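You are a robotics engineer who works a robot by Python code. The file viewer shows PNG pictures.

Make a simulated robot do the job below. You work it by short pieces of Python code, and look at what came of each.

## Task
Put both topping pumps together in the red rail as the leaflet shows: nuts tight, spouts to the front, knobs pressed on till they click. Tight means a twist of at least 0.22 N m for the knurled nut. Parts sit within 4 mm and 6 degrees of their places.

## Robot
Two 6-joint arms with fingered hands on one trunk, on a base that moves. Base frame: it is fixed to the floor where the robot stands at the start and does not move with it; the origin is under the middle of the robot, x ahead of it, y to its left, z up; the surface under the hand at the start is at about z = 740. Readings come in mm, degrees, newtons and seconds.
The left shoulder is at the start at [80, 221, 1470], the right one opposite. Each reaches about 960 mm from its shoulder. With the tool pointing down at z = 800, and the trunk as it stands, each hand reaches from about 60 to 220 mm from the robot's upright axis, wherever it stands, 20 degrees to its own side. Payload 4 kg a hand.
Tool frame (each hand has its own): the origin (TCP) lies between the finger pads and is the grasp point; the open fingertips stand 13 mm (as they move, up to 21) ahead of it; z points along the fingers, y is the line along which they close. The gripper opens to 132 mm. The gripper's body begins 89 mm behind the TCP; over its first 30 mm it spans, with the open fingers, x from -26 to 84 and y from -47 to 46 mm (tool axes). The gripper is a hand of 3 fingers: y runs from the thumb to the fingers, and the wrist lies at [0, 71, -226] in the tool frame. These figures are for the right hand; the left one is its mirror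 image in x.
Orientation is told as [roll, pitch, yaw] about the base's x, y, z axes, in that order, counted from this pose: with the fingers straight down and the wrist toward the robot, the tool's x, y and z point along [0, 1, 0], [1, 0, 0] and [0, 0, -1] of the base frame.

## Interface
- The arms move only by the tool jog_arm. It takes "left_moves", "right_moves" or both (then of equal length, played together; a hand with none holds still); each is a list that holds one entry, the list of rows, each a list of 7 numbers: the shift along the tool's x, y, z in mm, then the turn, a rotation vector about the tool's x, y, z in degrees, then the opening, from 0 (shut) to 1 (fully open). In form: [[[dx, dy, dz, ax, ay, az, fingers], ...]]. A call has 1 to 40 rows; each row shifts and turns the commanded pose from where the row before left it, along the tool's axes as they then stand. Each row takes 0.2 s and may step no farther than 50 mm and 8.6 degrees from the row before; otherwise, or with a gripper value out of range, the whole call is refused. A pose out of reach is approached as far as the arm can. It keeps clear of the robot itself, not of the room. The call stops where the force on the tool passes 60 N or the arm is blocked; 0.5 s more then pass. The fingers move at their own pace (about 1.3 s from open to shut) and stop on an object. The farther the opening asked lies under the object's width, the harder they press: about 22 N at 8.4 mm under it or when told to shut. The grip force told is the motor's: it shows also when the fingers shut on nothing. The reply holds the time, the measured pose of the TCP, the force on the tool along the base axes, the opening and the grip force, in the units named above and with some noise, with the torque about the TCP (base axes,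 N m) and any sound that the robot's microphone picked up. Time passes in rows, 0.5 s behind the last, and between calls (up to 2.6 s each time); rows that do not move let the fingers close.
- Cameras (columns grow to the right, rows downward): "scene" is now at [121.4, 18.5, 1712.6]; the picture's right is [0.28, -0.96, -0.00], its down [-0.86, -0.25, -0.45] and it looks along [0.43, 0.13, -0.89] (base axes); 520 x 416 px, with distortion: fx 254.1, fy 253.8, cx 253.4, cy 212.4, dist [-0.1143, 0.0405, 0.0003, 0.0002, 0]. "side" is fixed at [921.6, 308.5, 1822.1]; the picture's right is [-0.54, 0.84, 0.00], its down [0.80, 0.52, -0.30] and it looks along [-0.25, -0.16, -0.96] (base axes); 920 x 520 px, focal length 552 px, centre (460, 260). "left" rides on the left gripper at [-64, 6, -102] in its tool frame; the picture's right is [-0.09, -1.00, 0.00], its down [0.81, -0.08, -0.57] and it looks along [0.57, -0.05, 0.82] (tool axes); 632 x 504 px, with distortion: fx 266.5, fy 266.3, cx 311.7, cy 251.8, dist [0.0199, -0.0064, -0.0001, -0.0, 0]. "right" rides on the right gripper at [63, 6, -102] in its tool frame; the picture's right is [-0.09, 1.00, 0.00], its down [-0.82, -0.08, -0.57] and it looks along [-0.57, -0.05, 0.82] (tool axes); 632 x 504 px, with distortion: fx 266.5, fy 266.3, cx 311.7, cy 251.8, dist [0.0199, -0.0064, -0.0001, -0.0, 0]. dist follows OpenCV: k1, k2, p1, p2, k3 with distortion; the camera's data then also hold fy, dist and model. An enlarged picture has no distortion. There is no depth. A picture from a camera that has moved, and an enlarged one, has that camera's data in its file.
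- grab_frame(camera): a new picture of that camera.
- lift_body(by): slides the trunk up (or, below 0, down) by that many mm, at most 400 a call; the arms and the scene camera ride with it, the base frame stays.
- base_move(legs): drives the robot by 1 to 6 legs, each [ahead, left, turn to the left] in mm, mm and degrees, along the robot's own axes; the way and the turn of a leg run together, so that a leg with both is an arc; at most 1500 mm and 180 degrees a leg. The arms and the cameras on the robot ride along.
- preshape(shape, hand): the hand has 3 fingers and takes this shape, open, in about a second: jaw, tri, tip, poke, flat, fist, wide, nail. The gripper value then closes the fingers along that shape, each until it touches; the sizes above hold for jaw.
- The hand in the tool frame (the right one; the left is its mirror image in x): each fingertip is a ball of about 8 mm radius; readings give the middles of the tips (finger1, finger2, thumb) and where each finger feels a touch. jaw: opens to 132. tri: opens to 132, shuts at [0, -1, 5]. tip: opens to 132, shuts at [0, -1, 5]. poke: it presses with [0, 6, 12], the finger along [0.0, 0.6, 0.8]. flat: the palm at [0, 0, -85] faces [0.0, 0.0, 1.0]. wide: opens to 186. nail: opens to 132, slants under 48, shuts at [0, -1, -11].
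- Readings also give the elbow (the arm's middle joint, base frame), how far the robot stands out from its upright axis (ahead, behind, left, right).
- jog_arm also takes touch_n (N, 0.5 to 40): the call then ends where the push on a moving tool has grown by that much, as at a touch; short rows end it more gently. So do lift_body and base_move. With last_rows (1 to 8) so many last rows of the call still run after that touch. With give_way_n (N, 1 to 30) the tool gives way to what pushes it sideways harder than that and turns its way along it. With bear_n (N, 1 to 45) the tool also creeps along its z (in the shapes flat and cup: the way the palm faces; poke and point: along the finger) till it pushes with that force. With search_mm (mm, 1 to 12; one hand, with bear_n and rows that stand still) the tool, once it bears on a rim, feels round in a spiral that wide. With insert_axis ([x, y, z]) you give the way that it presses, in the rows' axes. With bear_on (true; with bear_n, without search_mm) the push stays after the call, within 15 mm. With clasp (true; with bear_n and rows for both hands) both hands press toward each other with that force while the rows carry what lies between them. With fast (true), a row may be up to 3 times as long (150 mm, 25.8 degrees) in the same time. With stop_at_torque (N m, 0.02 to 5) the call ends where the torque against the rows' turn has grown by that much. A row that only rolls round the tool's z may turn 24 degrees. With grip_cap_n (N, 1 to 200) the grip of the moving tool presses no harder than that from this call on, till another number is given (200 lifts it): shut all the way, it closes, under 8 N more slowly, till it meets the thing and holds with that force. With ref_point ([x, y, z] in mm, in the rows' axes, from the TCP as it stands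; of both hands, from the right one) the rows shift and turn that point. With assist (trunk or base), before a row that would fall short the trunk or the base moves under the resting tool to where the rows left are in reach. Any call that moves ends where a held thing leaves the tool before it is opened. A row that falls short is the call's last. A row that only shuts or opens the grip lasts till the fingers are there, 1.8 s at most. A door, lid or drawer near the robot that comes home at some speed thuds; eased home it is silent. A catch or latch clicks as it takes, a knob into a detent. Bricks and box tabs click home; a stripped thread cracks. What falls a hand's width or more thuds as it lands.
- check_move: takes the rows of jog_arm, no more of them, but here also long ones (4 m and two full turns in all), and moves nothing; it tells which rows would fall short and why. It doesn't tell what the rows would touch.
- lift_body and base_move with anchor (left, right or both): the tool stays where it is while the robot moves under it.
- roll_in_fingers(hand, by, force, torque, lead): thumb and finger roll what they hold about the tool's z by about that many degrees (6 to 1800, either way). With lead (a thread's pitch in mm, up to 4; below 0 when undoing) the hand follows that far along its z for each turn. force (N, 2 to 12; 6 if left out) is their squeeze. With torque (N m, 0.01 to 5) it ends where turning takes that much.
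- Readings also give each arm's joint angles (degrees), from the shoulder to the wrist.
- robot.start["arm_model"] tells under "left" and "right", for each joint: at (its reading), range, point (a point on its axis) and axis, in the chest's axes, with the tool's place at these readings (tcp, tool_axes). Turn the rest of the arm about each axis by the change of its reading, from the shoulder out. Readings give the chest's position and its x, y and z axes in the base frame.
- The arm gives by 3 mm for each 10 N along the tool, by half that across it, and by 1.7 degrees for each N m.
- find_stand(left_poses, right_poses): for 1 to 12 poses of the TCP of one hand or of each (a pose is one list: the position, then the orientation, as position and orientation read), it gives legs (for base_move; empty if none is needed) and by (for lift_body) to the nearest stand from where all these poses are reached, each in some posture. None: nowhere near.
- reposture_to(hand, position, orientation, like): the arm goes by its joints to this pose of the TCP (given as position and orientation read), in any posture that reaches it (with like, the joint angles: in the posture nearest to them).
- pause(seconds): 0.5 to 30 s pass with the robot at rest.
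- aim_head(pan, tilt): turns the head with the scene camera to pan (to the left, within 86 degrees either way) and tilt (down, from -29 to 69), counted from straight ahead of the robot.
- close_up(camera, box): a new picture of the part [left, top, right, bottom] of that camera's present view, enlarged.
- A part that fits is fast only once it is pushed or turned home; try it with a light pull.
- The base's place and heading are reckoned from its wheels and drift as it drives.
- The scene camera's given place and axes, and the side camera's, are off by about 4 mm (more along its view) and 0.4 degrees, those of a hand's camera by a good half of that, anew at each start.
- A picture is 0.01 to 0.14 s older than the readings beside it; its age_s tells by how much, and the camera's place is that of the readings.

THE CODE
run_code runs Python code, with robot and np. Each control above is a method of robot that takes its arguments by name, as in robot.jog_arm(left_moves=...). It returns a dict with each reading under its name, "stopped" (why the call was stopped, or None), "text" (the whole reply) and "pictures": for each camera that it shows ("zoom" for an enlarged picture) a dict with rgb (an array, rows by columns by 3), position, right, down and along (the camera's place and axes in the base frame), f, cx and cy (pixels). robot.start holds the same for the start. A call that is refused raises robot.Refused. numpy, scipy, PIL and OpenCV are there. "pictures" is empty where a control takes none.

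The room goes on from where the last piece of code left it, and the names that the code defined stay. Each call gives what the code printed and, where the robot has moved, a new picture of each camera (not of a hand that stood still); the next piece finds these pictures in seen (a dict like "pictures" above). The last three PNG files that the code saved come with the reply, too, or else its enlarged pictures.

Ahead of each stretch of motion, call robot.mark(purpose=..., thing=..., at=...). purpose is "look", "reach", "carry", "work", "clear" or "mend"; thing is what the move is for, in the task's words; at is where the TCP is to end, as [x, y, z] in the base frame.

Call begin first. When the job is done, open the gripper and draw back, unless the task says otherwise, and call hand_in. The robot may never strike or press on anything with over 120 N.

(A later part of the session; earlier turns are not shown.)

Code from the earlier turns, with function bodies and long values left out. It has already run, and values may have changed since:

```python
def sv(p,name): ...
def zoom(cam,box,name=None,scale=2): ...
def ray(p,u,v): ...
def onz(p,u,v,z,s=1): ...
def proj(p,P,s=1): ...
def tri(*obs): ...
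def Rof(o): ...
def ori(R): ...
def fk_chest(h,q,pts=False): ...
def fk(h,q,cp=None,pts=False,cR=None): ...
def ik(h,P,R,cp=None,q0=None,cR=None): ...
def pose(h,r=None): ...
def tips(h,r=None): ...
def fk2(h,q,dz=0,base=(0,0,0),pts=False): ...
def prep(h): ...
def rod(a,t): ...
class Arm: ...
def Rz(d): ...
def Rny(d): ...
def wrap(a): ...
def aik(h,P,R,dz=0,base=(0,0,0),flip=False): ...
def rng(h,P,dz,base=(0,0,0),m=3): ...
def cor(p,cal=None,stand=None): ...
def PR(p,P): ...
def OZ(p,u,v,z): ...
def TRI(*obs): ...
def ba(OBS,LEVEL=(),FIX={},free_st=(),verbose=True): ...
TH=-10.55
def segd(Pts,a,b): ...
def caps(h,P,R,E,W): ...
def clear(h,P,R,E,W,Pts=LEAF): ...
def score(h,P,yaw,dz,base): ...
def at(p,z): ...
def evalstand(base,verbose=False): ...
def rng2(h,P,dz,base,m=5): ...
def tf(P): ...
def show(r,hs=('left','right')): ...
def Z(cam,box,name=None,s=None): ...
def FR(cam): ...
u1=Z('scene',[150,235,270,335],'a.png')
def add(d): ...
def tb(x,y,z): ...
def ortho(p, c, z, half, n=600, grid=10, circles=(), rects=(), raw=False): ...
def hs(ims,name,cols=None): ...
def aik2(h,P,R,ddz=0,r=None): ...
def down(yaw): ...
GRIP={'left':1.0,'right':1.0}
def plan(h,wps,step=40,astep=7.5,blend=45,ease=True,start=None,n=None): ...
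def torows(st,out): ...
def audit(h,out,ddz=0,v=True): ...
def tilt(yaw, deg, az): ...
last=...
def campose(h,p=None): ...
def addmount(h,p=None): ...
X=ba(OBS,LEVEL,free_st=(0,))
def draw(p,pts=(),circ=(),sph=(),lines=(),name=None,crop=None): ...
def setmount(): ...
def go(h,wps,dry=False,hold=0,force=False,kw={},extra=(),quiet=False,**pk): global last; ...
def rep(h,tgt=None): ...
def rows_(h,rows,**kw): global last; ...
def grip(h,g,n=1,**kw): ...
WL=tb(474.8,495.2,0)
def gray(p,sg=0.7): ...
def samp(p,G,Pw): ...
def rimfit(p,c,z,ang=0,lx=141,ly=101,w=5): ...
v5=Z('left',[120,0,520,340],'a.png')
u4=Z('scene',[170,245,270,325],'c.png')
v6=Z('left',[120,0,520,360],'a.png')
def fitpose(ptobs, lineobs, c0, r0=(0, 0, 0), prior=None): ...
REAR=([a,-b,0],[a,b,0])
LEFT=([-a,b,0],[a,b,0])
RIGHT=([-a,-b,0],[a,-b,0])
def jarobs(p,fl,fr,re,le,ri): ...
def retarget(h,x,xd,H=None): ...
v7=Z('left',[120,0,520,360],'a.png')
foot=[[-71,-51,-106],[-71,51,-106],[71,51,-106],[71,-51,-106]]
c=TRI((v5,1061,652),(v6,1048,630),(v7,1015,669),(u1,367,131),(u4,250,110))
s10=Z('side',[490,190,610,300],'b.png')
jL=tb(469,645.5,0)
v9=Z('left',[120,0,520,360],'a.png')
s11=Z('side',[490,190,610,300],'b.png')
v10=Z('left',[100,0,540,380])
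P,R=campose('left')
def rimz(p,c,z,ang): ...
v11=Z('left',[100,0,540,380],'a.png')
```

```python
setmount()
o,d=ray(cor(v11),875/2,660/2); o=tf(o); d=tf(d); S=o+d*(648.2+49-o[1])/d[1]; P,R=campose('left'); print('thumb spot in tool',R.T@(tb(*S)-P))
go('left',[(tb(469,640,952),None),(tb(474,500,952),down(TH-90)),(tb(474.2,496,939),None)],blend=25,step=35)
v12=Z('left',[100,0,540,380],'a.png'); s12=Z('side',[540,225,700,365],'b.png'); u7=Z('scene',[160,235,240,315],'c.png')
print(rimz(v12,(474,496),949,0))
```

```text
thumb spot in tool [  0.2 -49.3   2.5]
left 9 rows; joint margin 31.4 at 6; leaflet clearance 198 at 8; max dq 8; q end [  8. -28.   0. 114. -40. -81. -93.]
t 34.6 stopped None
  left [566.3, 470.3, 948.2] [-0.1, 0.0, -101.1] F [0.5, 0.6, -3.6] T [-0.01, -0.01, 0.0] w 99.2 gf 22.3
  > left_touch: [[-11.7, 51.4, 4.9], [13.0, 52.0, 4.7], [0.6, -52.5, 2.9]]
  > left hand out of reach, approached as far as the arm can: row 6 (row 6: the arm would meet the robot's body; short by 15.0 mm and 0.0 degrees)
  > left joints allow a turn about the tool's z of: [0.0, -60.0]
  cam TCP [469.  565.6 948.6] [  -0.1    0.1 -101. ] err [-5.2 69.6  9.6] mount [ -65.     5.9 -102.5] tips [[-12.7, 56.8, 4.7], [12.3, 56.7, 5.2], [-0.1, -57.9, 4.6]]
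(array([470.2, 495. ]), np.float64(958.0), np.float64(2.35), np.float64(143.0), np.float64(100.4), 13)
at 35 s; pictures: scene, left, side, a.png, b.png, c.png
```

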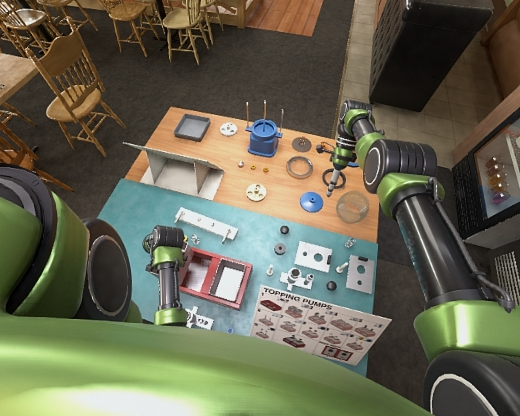

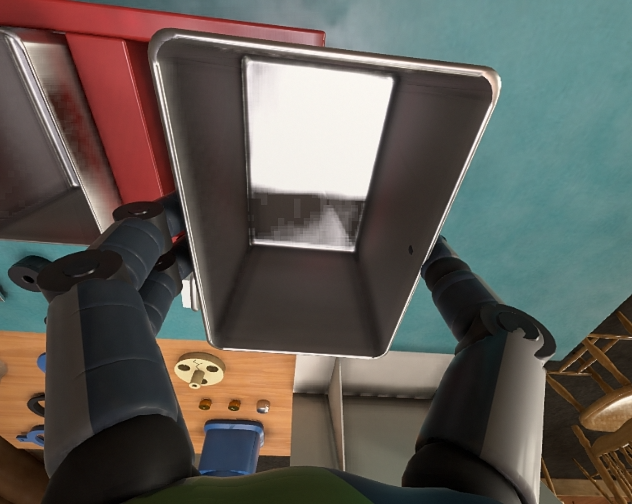

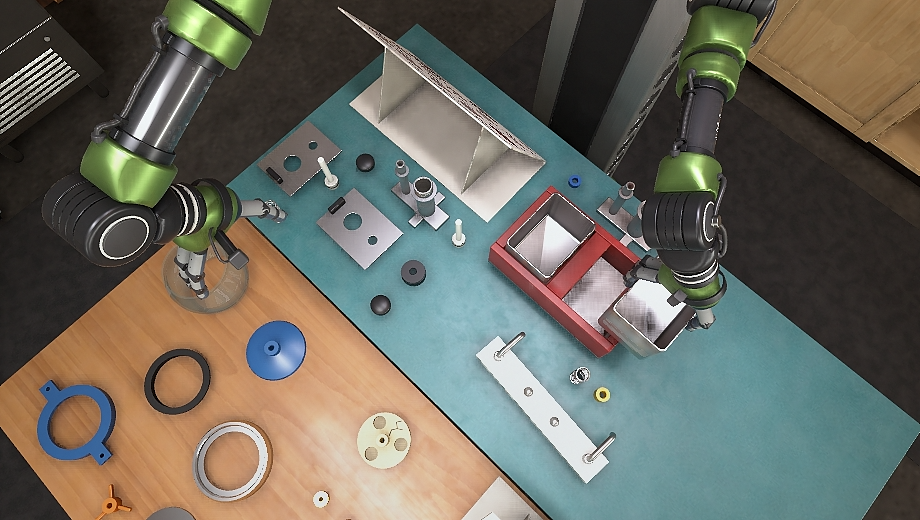

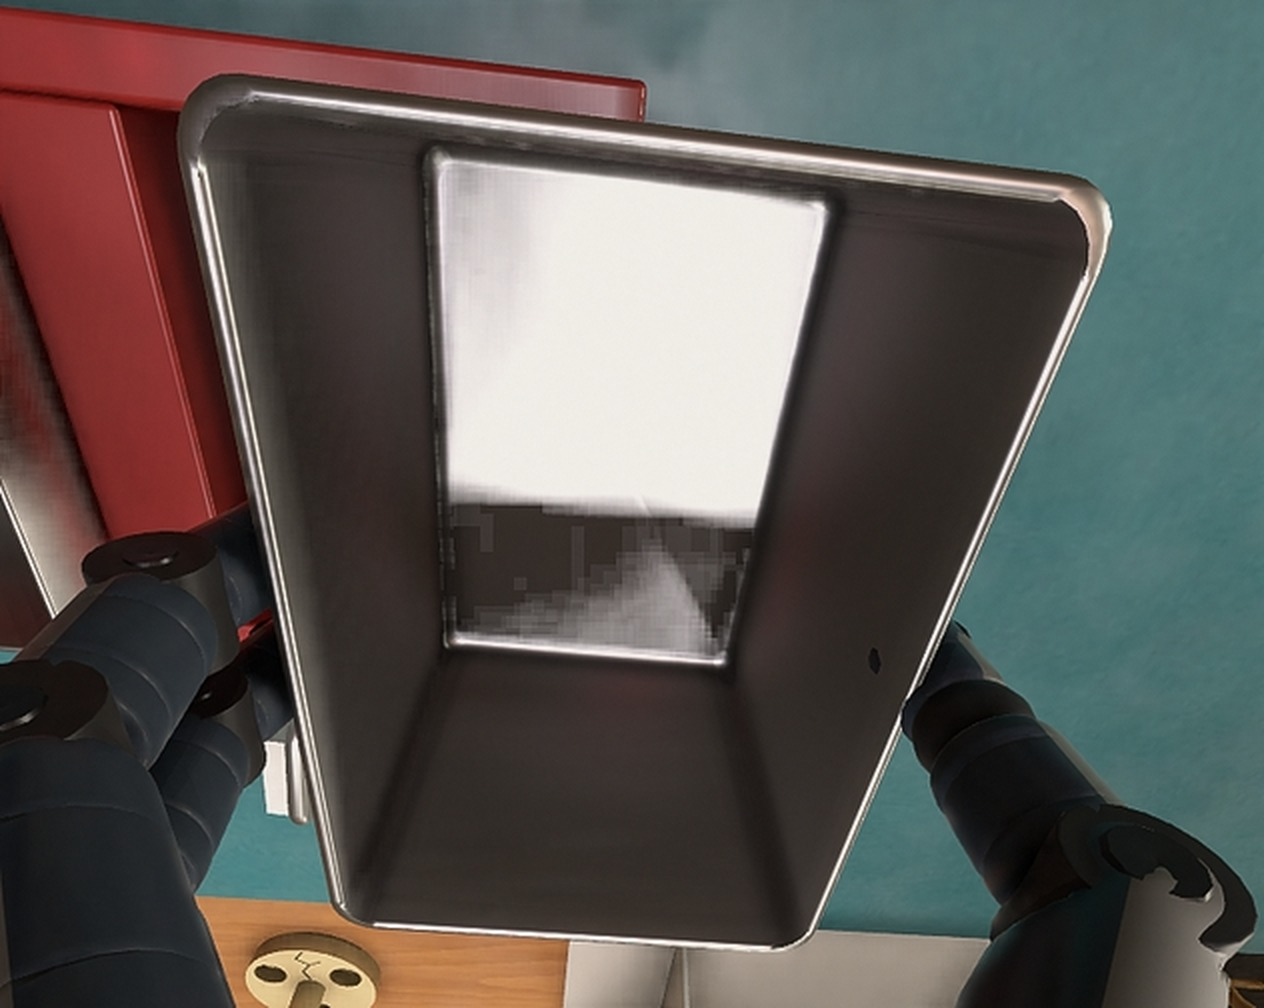

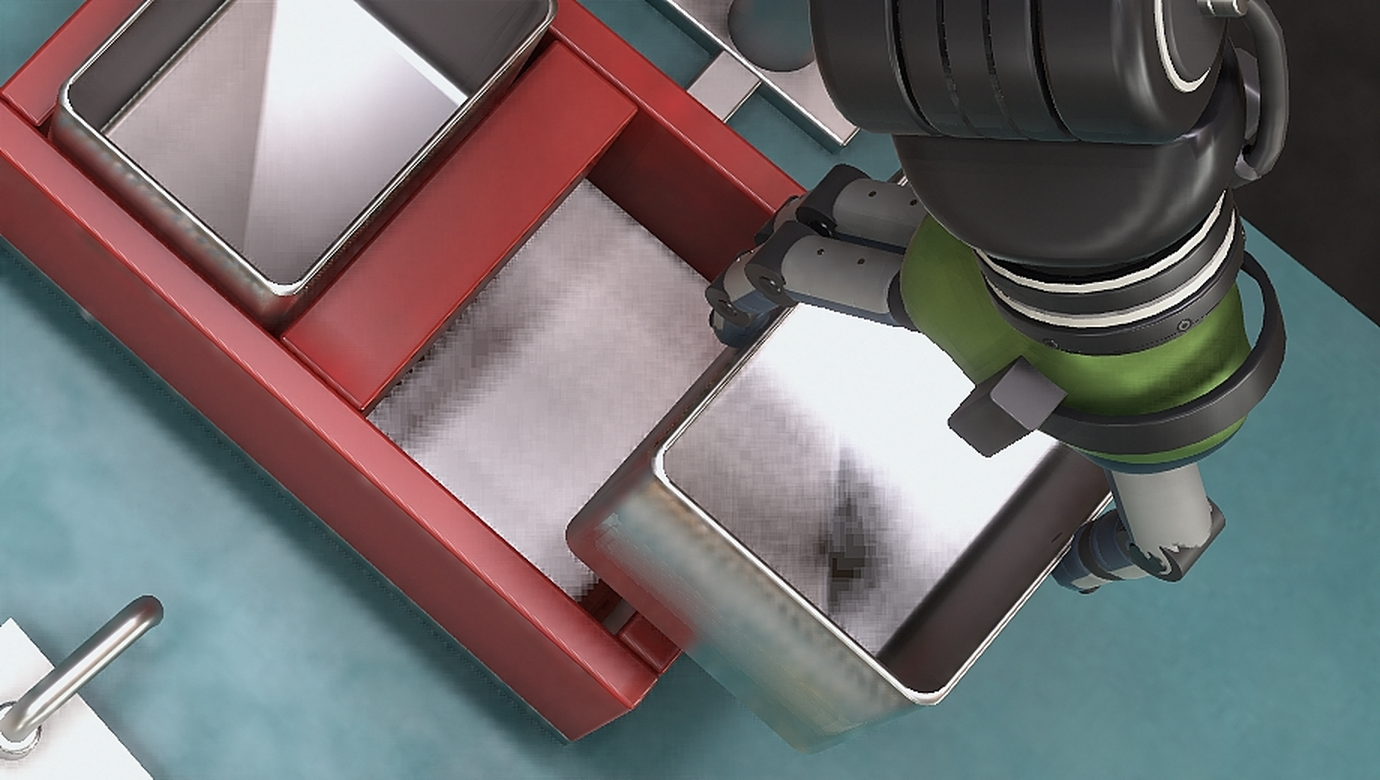

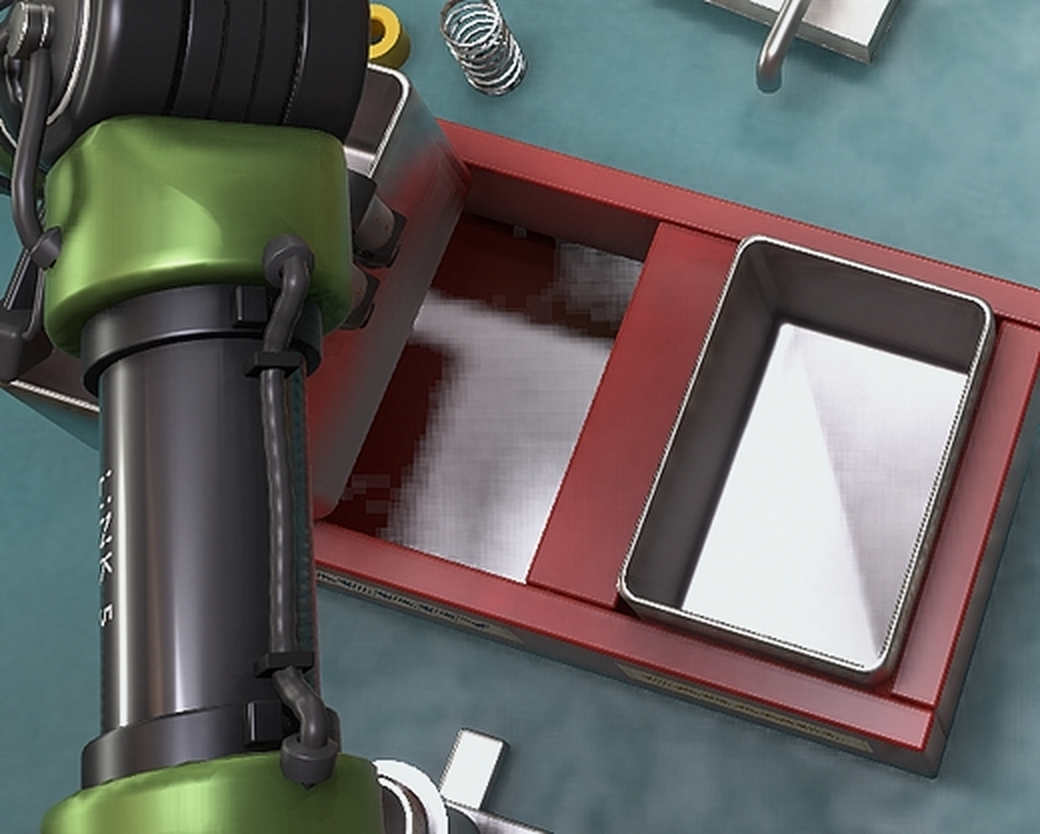

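```python
print(last['left_joint angles'],last['left_elbow'])
def chk(h,rows):
    t=robot.check_move(**{h+'_moves':[rows]})['text'].split('\n')[0]
    return ('fall short' not in t),t
def go(h,wps,dry=False,hold=0,force=False,kw={},extra=(),**pk):
    global last
    st,out=plan(h,wps,start=campose(h),**pk); rows=torows(st,out); m,c,dq=audit(h,out)
    ok,t=chk(h,rows)
    rows+=[[0,0,0,0,0,0,rows[-1][6]]]*hold
    rows+=list(extra)
    if dry or not ok: print('  check:',t)
    if dry: return ok
    assert force or (c>0 and ok),'audit'
    last=robot.jog_arm(**{h+'_moves':[rows]},**kw); GRIP[h]=rows[-1][6]
    rep(h,out[-1][0]); return last
for mid in [(480,535,945),(495,535,946),(510,535,946)]:
    go('left',[(tb(*mid),None),(tb(474.2,496,939),down(TH-90))],blend=25,step=25,dry=True)
```

```text
[27.1, -25.6, 0.0, 113.5, -37.1, -71.0, -110.5] [222.4, 301.8, 1226.6]
left 5 rows; joint margin 33.1 at 0; leaflet clearance 198 at 4; max dq 5; q end [  8. -28.   0. 114. -40. -81. -93.]
  check: left hand would fall short: row 1, 2, 3, 4, 5 (row 1: the arm would meet the robot's body; short by 8.0 mm and 0.0 degrees; another posture of the arm reaches the last pose; with assist the robot looks for a place from which the rows are in reach)
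left 5 rows; joint margin 33.4 at 4; leaflet clearance 198 at 4; max dq 6; q end [  8. -28.   0. 114. -40. -81. -93.]
  check: every row is in reach
left 6 rows; joint margin 33.4 at 5; leaflet clearance 198 at 5; max dq 5; q end [  8. -28.   0. 114. -40. -81. -93.]
  check: every row is in reach
at 35 s; pictures: scene, side
```

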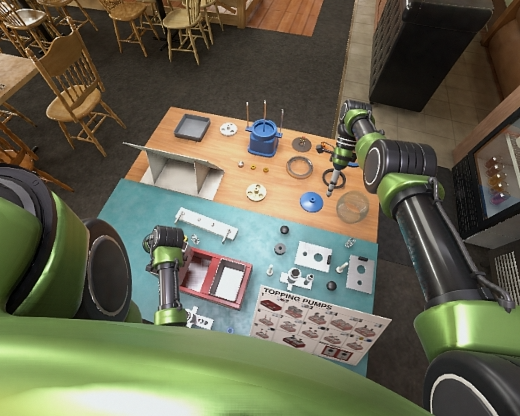

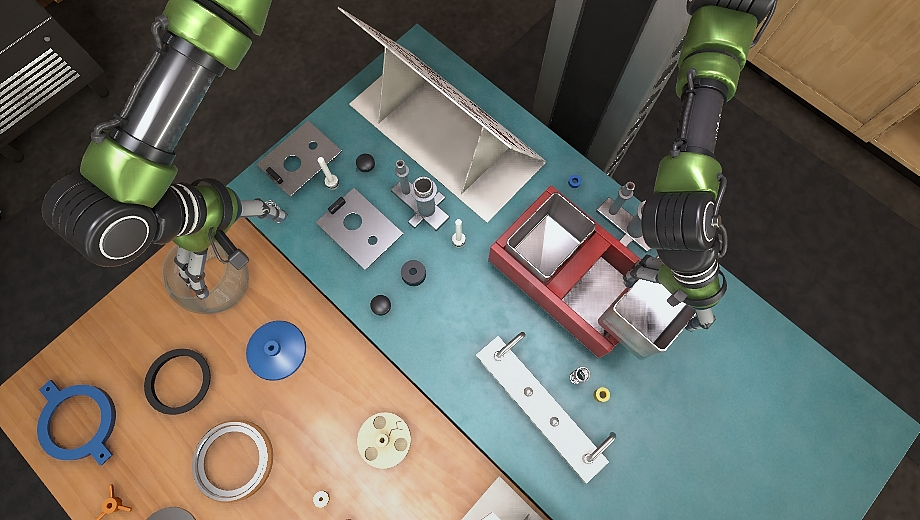

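```python
print(robot.check_move(left_moves=[[[0,0,0,0,0,0,0.6]]])['text']); print(tips('left'))
go('left',[(tb(495,535,946),None),(tb(474.2,496,940),down(TH-90))],blend=25,step=25)
v12=Z('left',[100,0,540,380],'a.png'); s12=Z('side',[540,225,700,365],'b.png'); u7=Z('scene',[160,235,240,315],'c.png')
print(rimz(v12,tf(campose('left')[0])[:2],950,0))
```

```text
every row is in reach
left fingertips at the last pose, as now bent (base frame): [[545.0, 417.0, 945.0], [569.0, 413.0, 945.0], [579.0, 528.0, 946.0]]
[[542.9 417.  943.5]
 [567.4 412.3 943. ]
 [577.3 527.1 943.6]]
left 5 rows; joint margin 33.2 at 4; leaflet clearance 199 at 4; max dq 6; q end [  8. -28.   0. 114. -40. -82. -93.]
t 36.2 stopped None
  left [559.2, 401.8, 939.5] [0.0, -0.2, -100.5] F [-0.5, 0.0, -4.3] T [-0.03, 0.03, -0.01] w 99.2 gf 22.2
  > left_touch: [[-13.1, 51.9, 4.8], [12.0, 52.2, 5.6], [0.0, -51.8, 2.7]]
  > left joints allow a turn about the tool's z of: [30.0, -50.0]
  cam TCP [477.1 498.2 940.5] [  -0.1   -0.2 -100.5] err [2.9 2.2 0.5] mount [ -62.2    4.3 -103.2] tips [[-12.7, 56.8, 4.7], [12.3, 56.7, 5.2], [-0.1, -57.9, 4.6]]
(array([476.5, 498.4]), np.float64(951.0), np.float64(0.14), np.float64(140.4), np.float64(100.3), 60)
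at 36 s; pictures: scene, left, side, a.png, b.png, c.png
```

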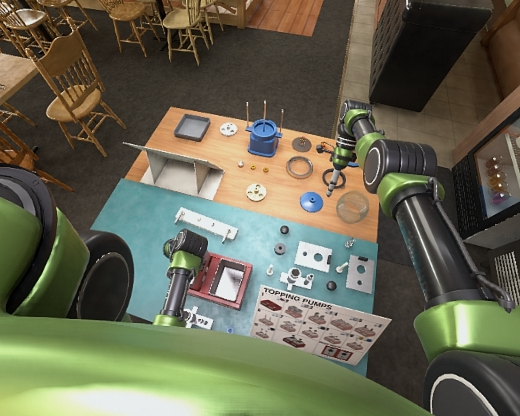

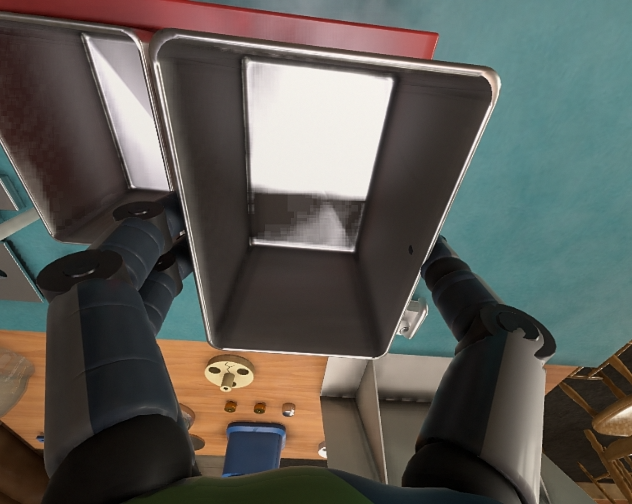

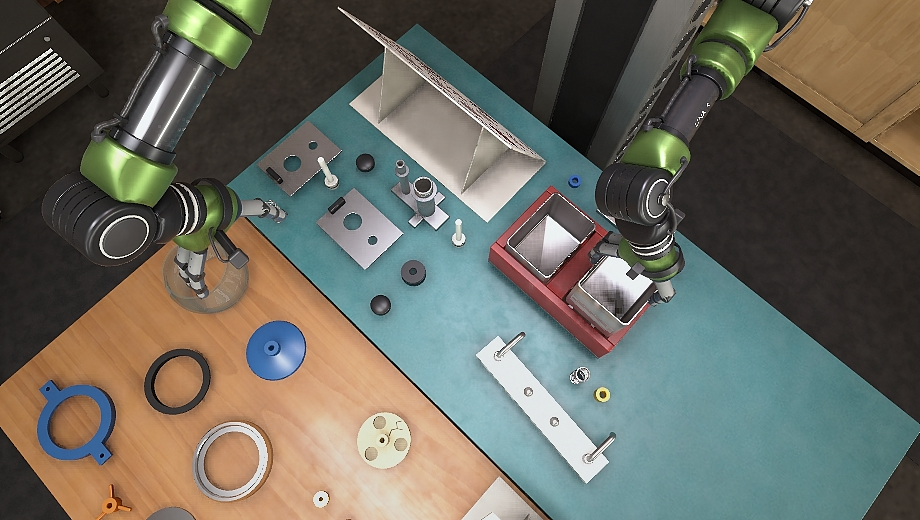

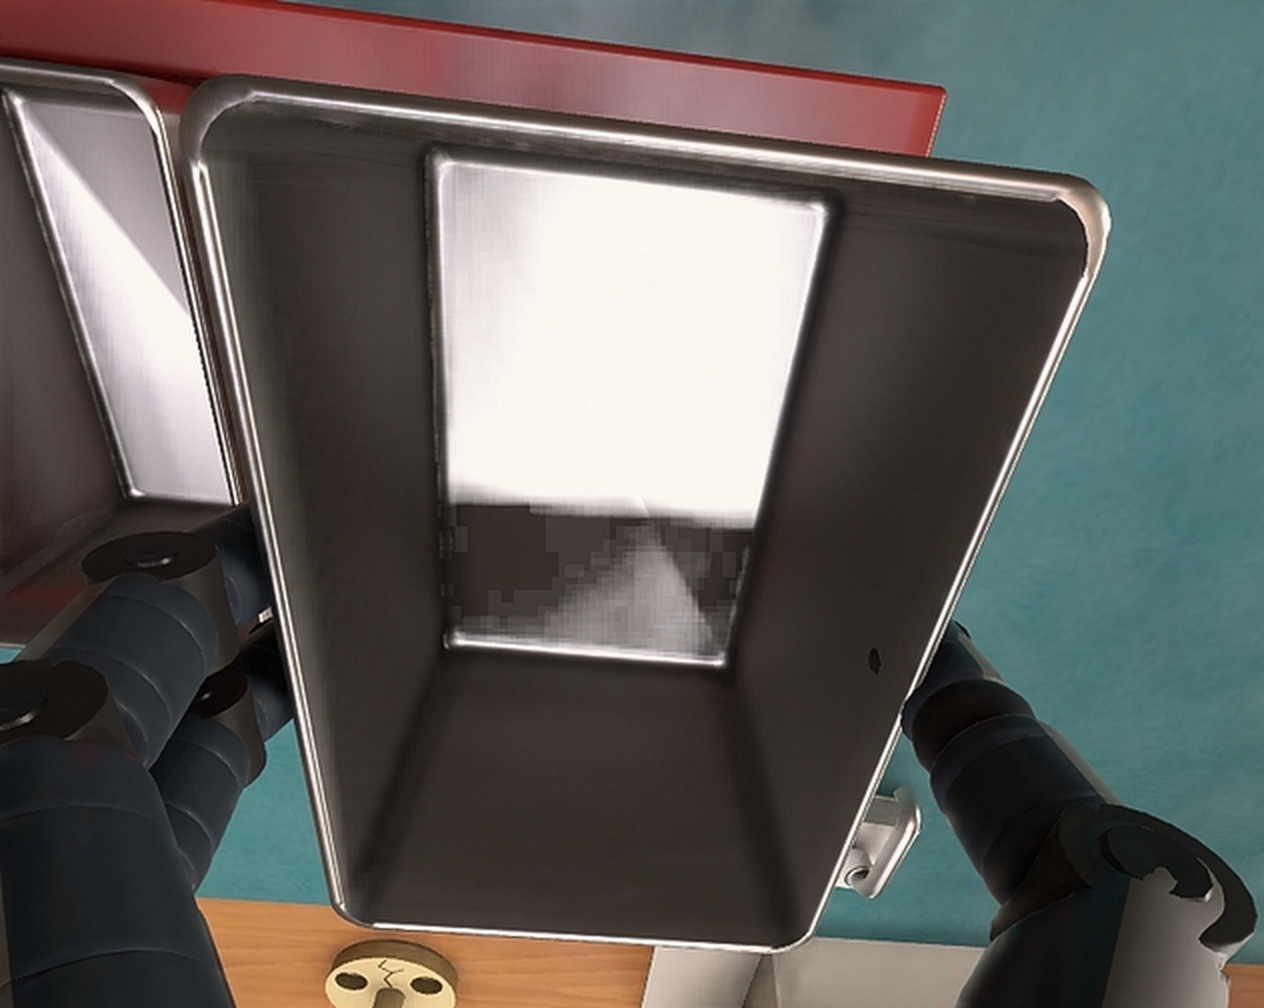

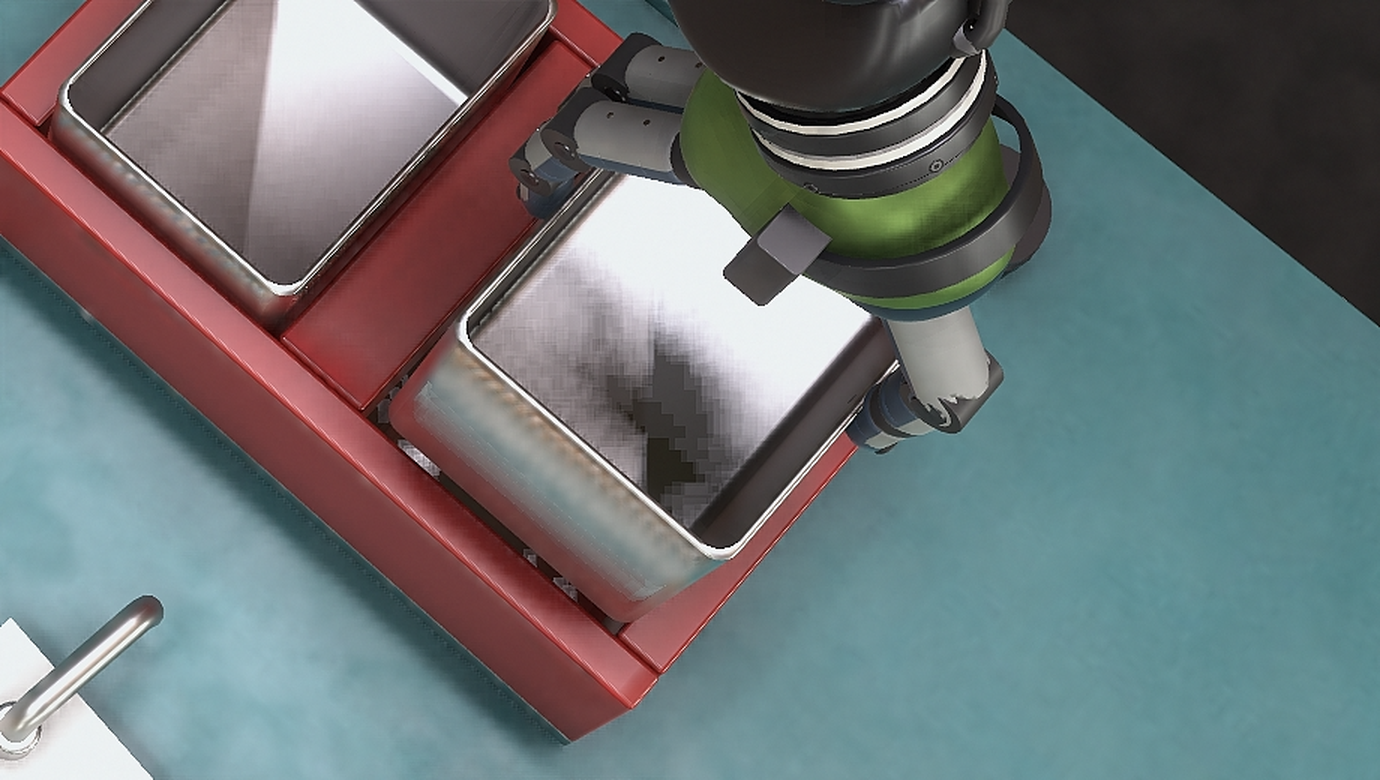

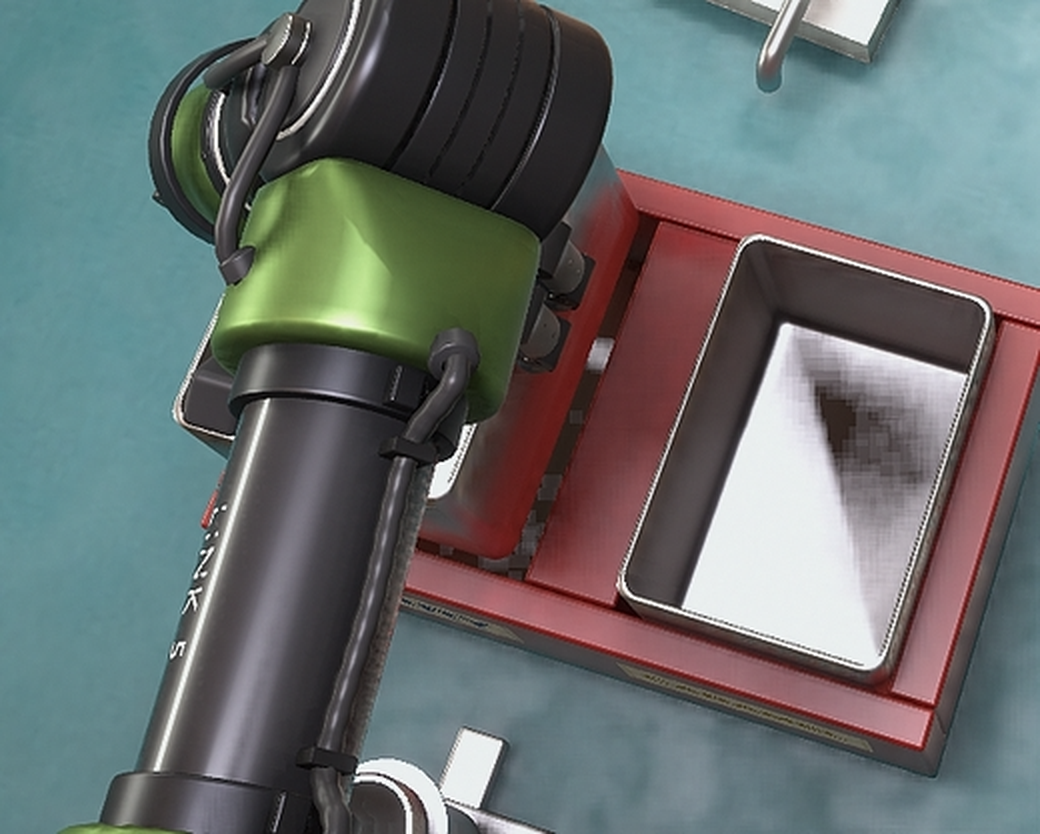

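```python
o12=jarobs(v12,[(438,160),(828,206),(725,662),(449,644)],[(300,98),(1000,189)],[(390,926),(760,946)],[(1065,330),(830,895)],[(210,240),(332,870)])
x,e,Wf=fitpose(o12[0],o12[1]+[(s12,*REAR,500,372),(s12,*REAR,680,527),(s12,*LEFT,770,510),(s12,*RIGHT,500,272),(s12,*RIGHT,590,183)],(476,498,951)); print(x,e); print(Wf(foot))
print('rail FL in v12',tf(OZ(v12,946,89,834.3)),tf(X['railFL']))
print('well corners side',[tf(OZ(s12,u,v,834.3)) for u,v in((364,411),(617,637))],'scene',[tf(OZ(u7,u,v,834.3)) for u,v in((526,581),(657,221))])
hs([ortho(s12,(475,496),845,90,grid=20,rects=[(474.3,495.3,141,101,0)]),ortho(u7,(475,496),845,90,grid=20,rects=[(474.3,495.3,141,101,0)])],'a.png',2)
```

```text
[476.4 498.6 950.5  -0.3  -0.2  -0.1] 0.5538750064528054
[[405.6 447.2 844.6]
 [405.8 549.2 844.1]
 [547.8 549.  844.5]
 [547.6 447.  845. ]]
rail FL in v12 [387.  567.5 834.3] [387.2 567.  834.2]
well corners side [array([546.6, 441.4, 834.3]), array([548.1, 548.8, 834.3])] scene [array([402.9, 441. , 834.3]), array([547.7, 442.4, 834.3])]
at 36 s; pictures: a.png
```

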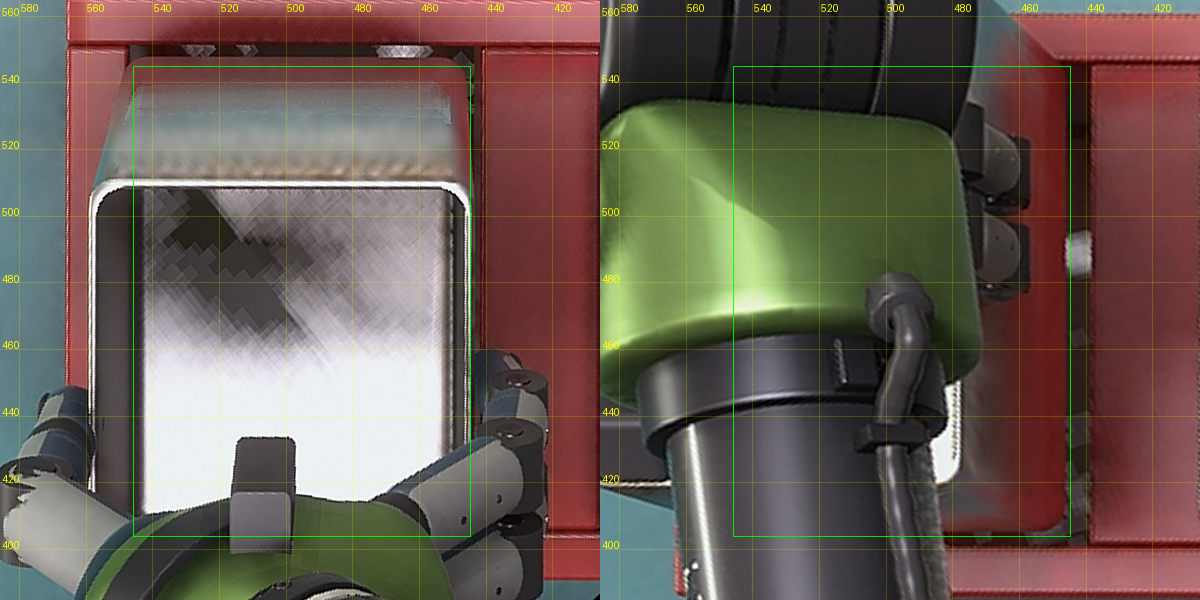

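```python
P,R=campose('left'); T=P+tb(-2.1,-2.7,0)
go('left',[(T-[0,0,5],None)],hold=1)
P,R=campose('left'); e=tf(T-P); print(e)
if np.abs(e[:2]).max()<1.6:
    go('left',[(at(T,P[2]-8),None),(at(T,846),None)],step=12,blend=3,kw=dict(touch_n=5))
```

```text
left 1 rows; joint margin 33.8 at 0; leaflet clearance 197 at 0; max dq 1; q end [  8. -28.   0. 113. -40. -81. -93.]
t 36.8 stopped None
  left [557.6, 400.8, 935.4] [0.0, -0.3, -100.5] F [1.6, -0.5, -3.7] T [0.0, 0.0, 0.03] w 99.2 gf 22.0
  > left_touch: [[-12.2, 52.1, 4.5], [12.2, 52.3, 5.2], [-0.6, -52.0, 2.4]]
  > left joints allow a turn about the tool's z of: [30.0, -50.0]
  cam TCP [474.2 495.6 935.1] [   0.    -0.3 -100.5] err [-0.8  0.1 -0.4] mount [ -63.9    5.7 -101.8] tips [[-12.7, 56.8, 4.7], [12.3, 56.7, 5.2], [-0.1, -57.9, 4.6]]
[ 0.8 -0.1  5.4]
left 10 rows; joint margin 34.8 at 0; leaflet clearance 153 at 9; max dq 2; q end [  8. -24.   0.  95. -42. -70. -83.]
t 41.1 stopped stopped in row 10 (left hand): the force on the tool changed by as much as was asked; the commanded pose now lies on the row's line, as far along as the tool got
  left [559.6, 400.1, 855.2] [0.0, -0.2, -100.5] F [0.5, 0.0, -2.0] T [0.05, -0.02, 0.01] w 98.2 gf 22.2
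  > left_touch: [[-12.5, 51.7, 4.5], [12.1, 52.6, 4.6], [0.2, -52.1, 3.1]]
  > left joints allow a turn about the tool's z of: [40.0, -240.0]
  > stopped in row 10 (left hand): the force on the tool changed by as much as was asked; the commanded pose now lies on the row's line, as far along as the tool got
  cam TCP [476.5 494.8 854.9] [   0.    -0.3 -100.4] err [ 1.5 -0.7  8.9] mount [ -63.7    6.1 -101.8] tips [[-12.4, 58.8, 4.6], [12.0, 58.9, 5.2], [0.2, -56.5, 3.7]]
at 41 s; pictures: scene, left, side
```

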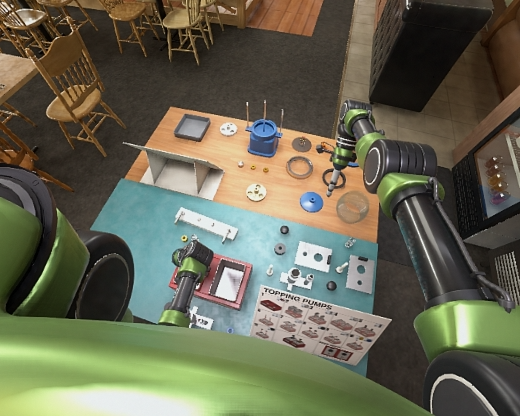

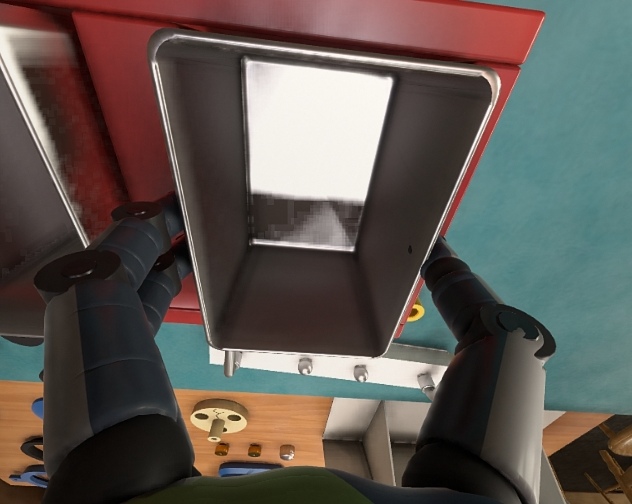

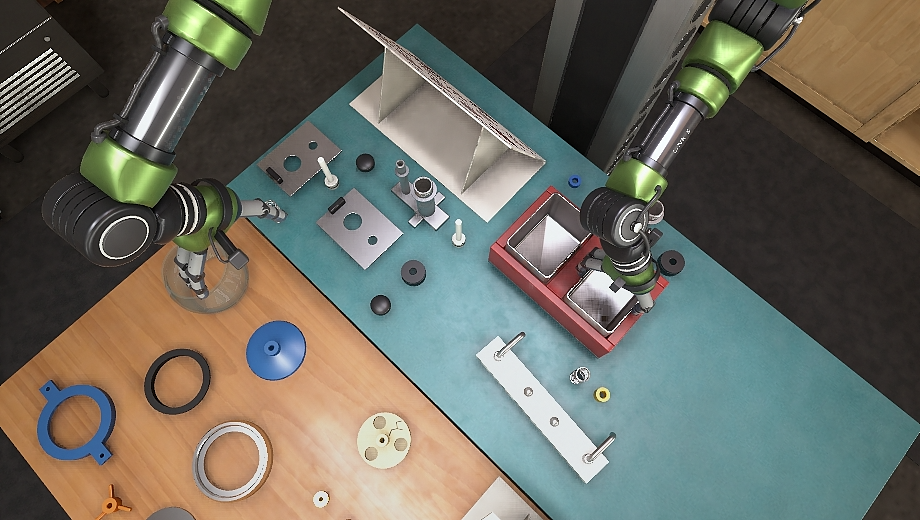

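```python
s13=Z('side',[560,250,680,360],'b.png'); print(rimfit(s13,(475,495),864,0))
def probe(h,wps,blend=30,v=True):
    st,out=plan(h,wps,start=campose(h),step=60,astep=14,blend=blend,ease=False)
    if len(out)>40: st,out=plan(h,wps,start=campose(h),step=60,astep=14,blend=blend,ease=False,n=40)
    m,c,dq=audit(h,out,v=False); ok,t=chk(h,torows(st,out))
    s=''
    if not ok:
        import re
        i=int(re.search(r'row (\d+)',t).group(1))-1
        s='first at %s yaw %.0f q %s'%(tf(out[i][0]),ori(out[i][1])[2],aik2(h,out[i][0],out[i][1])[0].round())
    if v: print('margin %.1f clear %.0f'%(m,c),ok,t[27:130] if not ok else '',s)
    return ok
P,R=campose('left')
for yw in (0,-20,-35,-50):
    print('pick yaw',yw)
    probe('left',[(at(P,925),None),(tb(400,460,930),down(TH+yw)),(tb(305,456,910),None),(tb(305,456,863),None)])
```

```text
(array([474.5, 494.4]), np.float64(-0.17), np.float64(143.3), np.float64(100.5), 37)
pick yaw 0
margin -5.1 clear 161 False  row 7, 8, 9, 10 (row 7: joint 5 at its end (1 is at the shoulder); short by 13.0 mm and 15.0 degrees;  first at [407.7 465.  928.5] yaw -20 q [  15.  -27.    0.  111.  -18. -120.  -29.]
pick yaw -20
margin 0.1 clear 173 False  row 8, 9 (row 8: the arm would meet the robot's body; short by 30.0 mm and 0.0 degrees; no clear postu first at [321.3 456.7 911.9] yaw -31 q [  17.  -39.    0.  114.  -24. -107.  -38.]
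pick yaw -35
margin 5.5 clear 169 True  
pick yaw -50
margin 11.7 clear 163 True
at 41 s; pictures: scene, side, b.png
```

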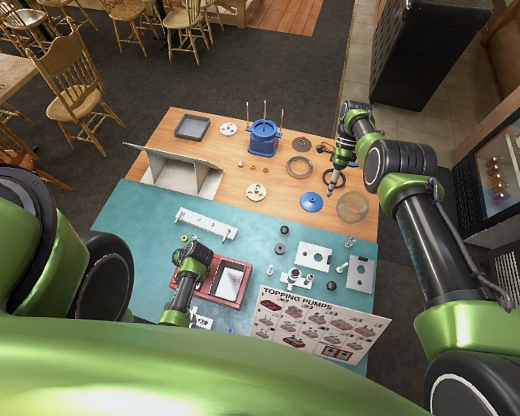

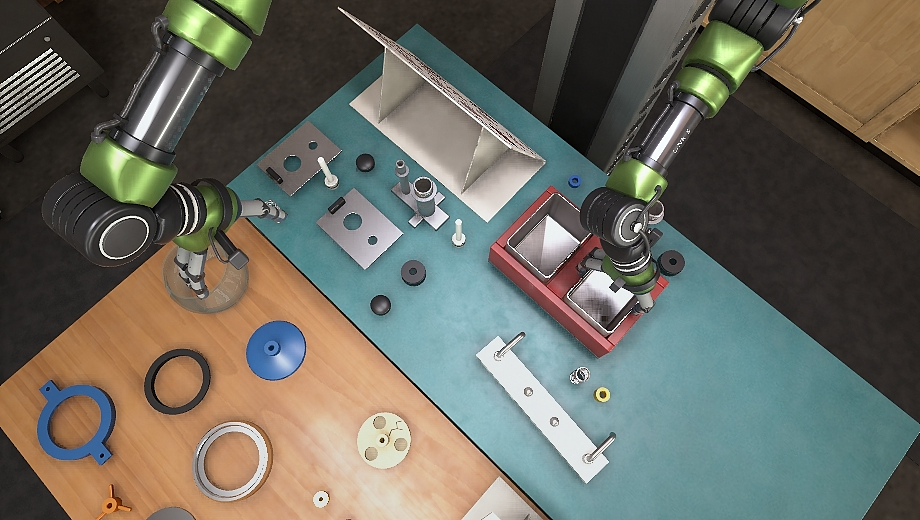

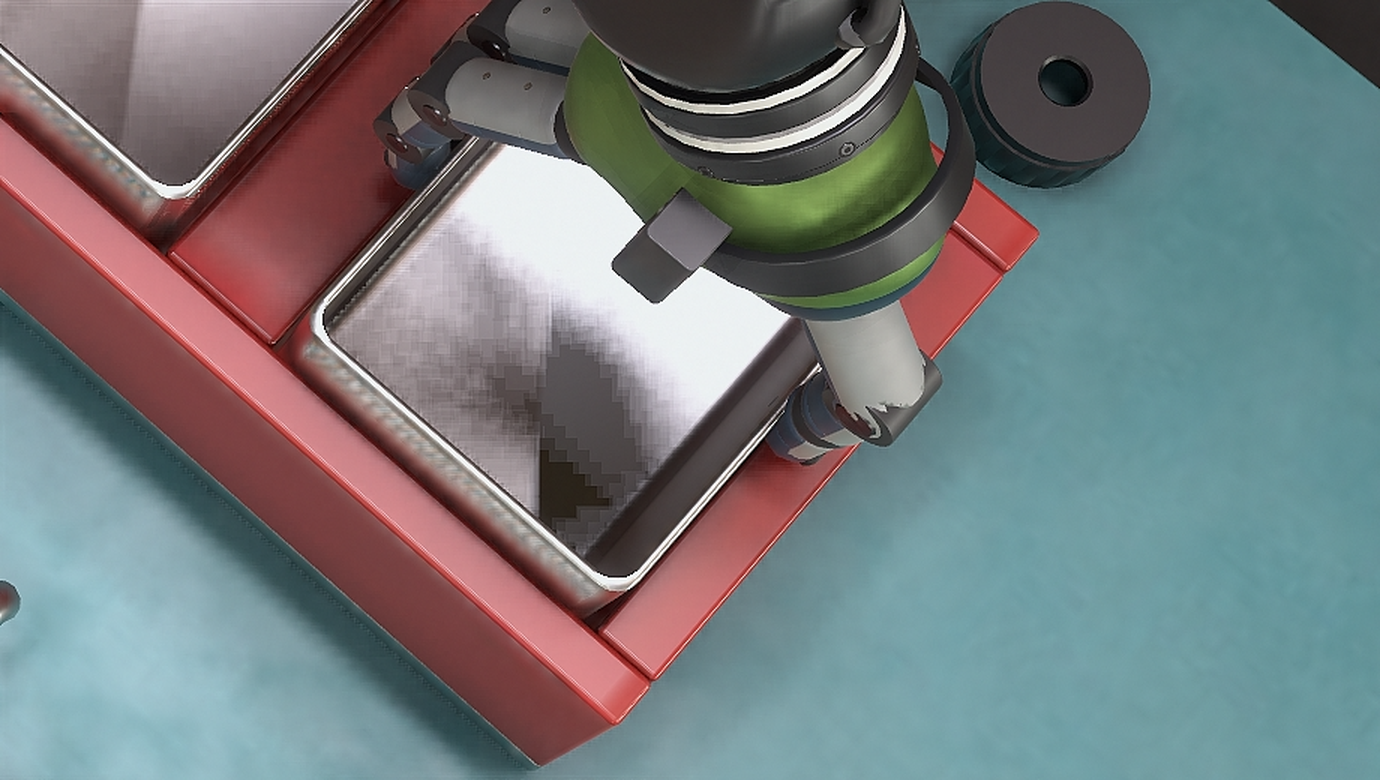

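```python
P,R=campose('left')
go('left',[(P+tb(-1.4,0.6,-1.8),None,0.6)],hold=1,extra=[[0,0,0,0,0,0,0.87]])
P,R=campose('left')
for yw in (-30,-35,-42):
    print('pick yaw',yw)
    probe('left',[(at(P,920),None),(tb(400,460,925),down(TH+yw-15)),(tb(305,456,905),down(TH+yw)),(tb(305,456,863),None),(tb(308,450,992),down(TH+yw-12)),(tb(420,440,992),down(TH+yw-55)),(tb(493,495,990),down(TH+yw-90)),(tb(493,495,875),None)],blend=15)
```

```text
left 1 rows; joint margin 41.9 at 0; leaflet clearance 156 at 0; max dq 0; q end [  8. -24.   0.  96. -42. -71. -84.]
t 42.5 stopped None
  left [556.6, 400.0, 851.7] [0.0, -0.3, -100.5] F [-0.2, 0.7, -0.2] T [-0.04, 0.0, 0.0] w 113.9 gf 0.1
  > left joints allow a turn about the tool's z of: [40.0, -240.0]
  cam TCP [474.1 494.4 850.9] [   0.1   -0.3 -100.5] err [-1.  -1.  -2.2] mount [ -63.3    5.9 -101.3] tips [[-12.6, 64.6, 5.9], [11.0, 65.6, 5.6], [-0.6, -66.6, 3.8]]
pick yaw -30
margin 4.4 clear 171 False  row 6 (row 6: the arm would meet the robot's body; short by 6.0 mm and 1.0 degrees; another posture of first at [306.8 456.1 899.1] yaw -41 q [  14.  -42.    0.  112.  -27. -100.  -42.]
pick yaw -35
margin 6.1 clear 174 True  
pick yaw -42
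margin 8.7 clear 169 True
at 43 s; pictures: scene, left, side
```

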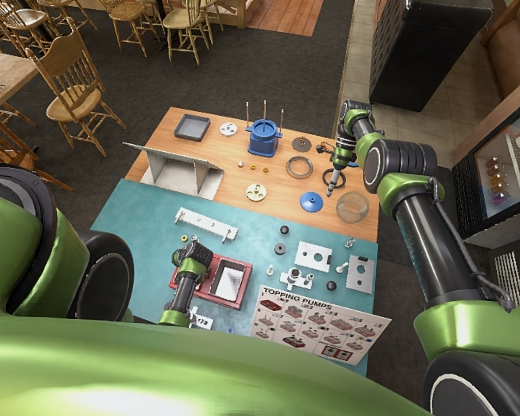

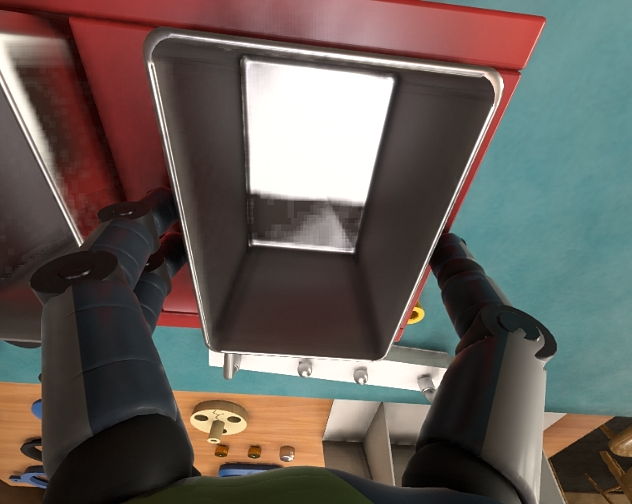

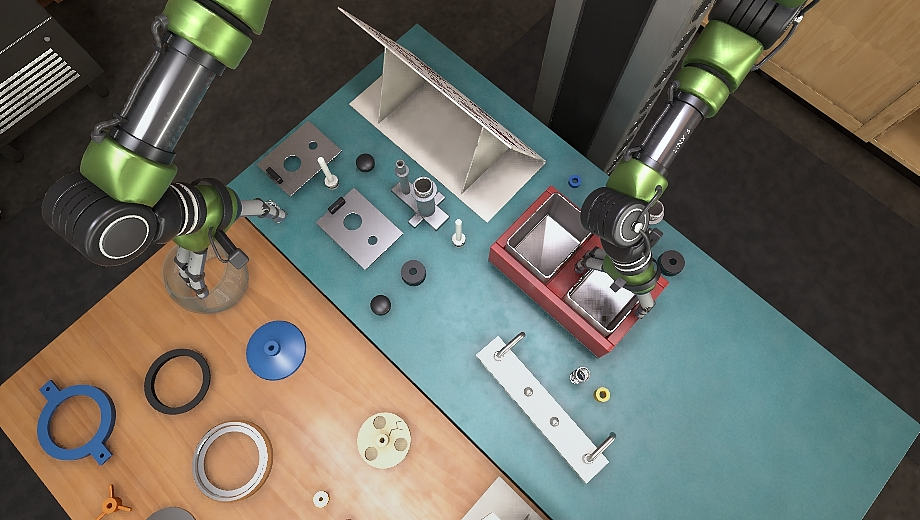

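```python
setmount()
YB=-39
robot.mark(purpose='reach',thing='pump body',at=tb(305,456,864).tolist())
P,R=campose('left')
go('left',[(at(P,915),None,0.87),(tb(400,460,922),down(TH+YB-15),0.6),(tb(305,456,898),down(TH+YB),0.44)],blend=25)
v13=Z('left',[130,0,530,340],'a.png'); s14=Z('side',[490,170,700,360],'b.png')
print('jar L',rimfit(s14,(475,495),863.5,0),'jar R',rimfit(s14,(474,351),863.5,0))
```

```text
left 11 rows; joint margin 12.5 at 7; leaflet clearance 162 at 0; max dq 8; q end [  9. -43.   0. 113. -29. -97. -45.]
t 45.3 stopped None
  left [383.9, 394.8, 899.6] [0.1, 0.3, -49.6] F [-1.1, 0.8, -0.5] T [-0.01, 0.03, -0.01] w 55.2 gf 0.0
  > left joints allow a turn about the tool's z of: [60.0, 0.0]
  cam TCP [303.9 457.1 901.1] [  0.1   0.2 -49.6] err [-1.1  1.1  3.1] mount [ -65.2    5.  -103.5] tips [[-12.1, 36.0, 4.6], [11.9, 37.1, 5.3], [0.0, -36.4, 3.9]]
jar L (array([474.4, 494.5]), np.float64(-0.2), np.float64(140.6), np.float64(100.6), 60) jar R (array([474. , 350.5]), np.float64(-0.26), np.float64(140.5), np.float64(100.6), 60)
at 45 s; pictures: scene, left, side, a.png, b.png
```

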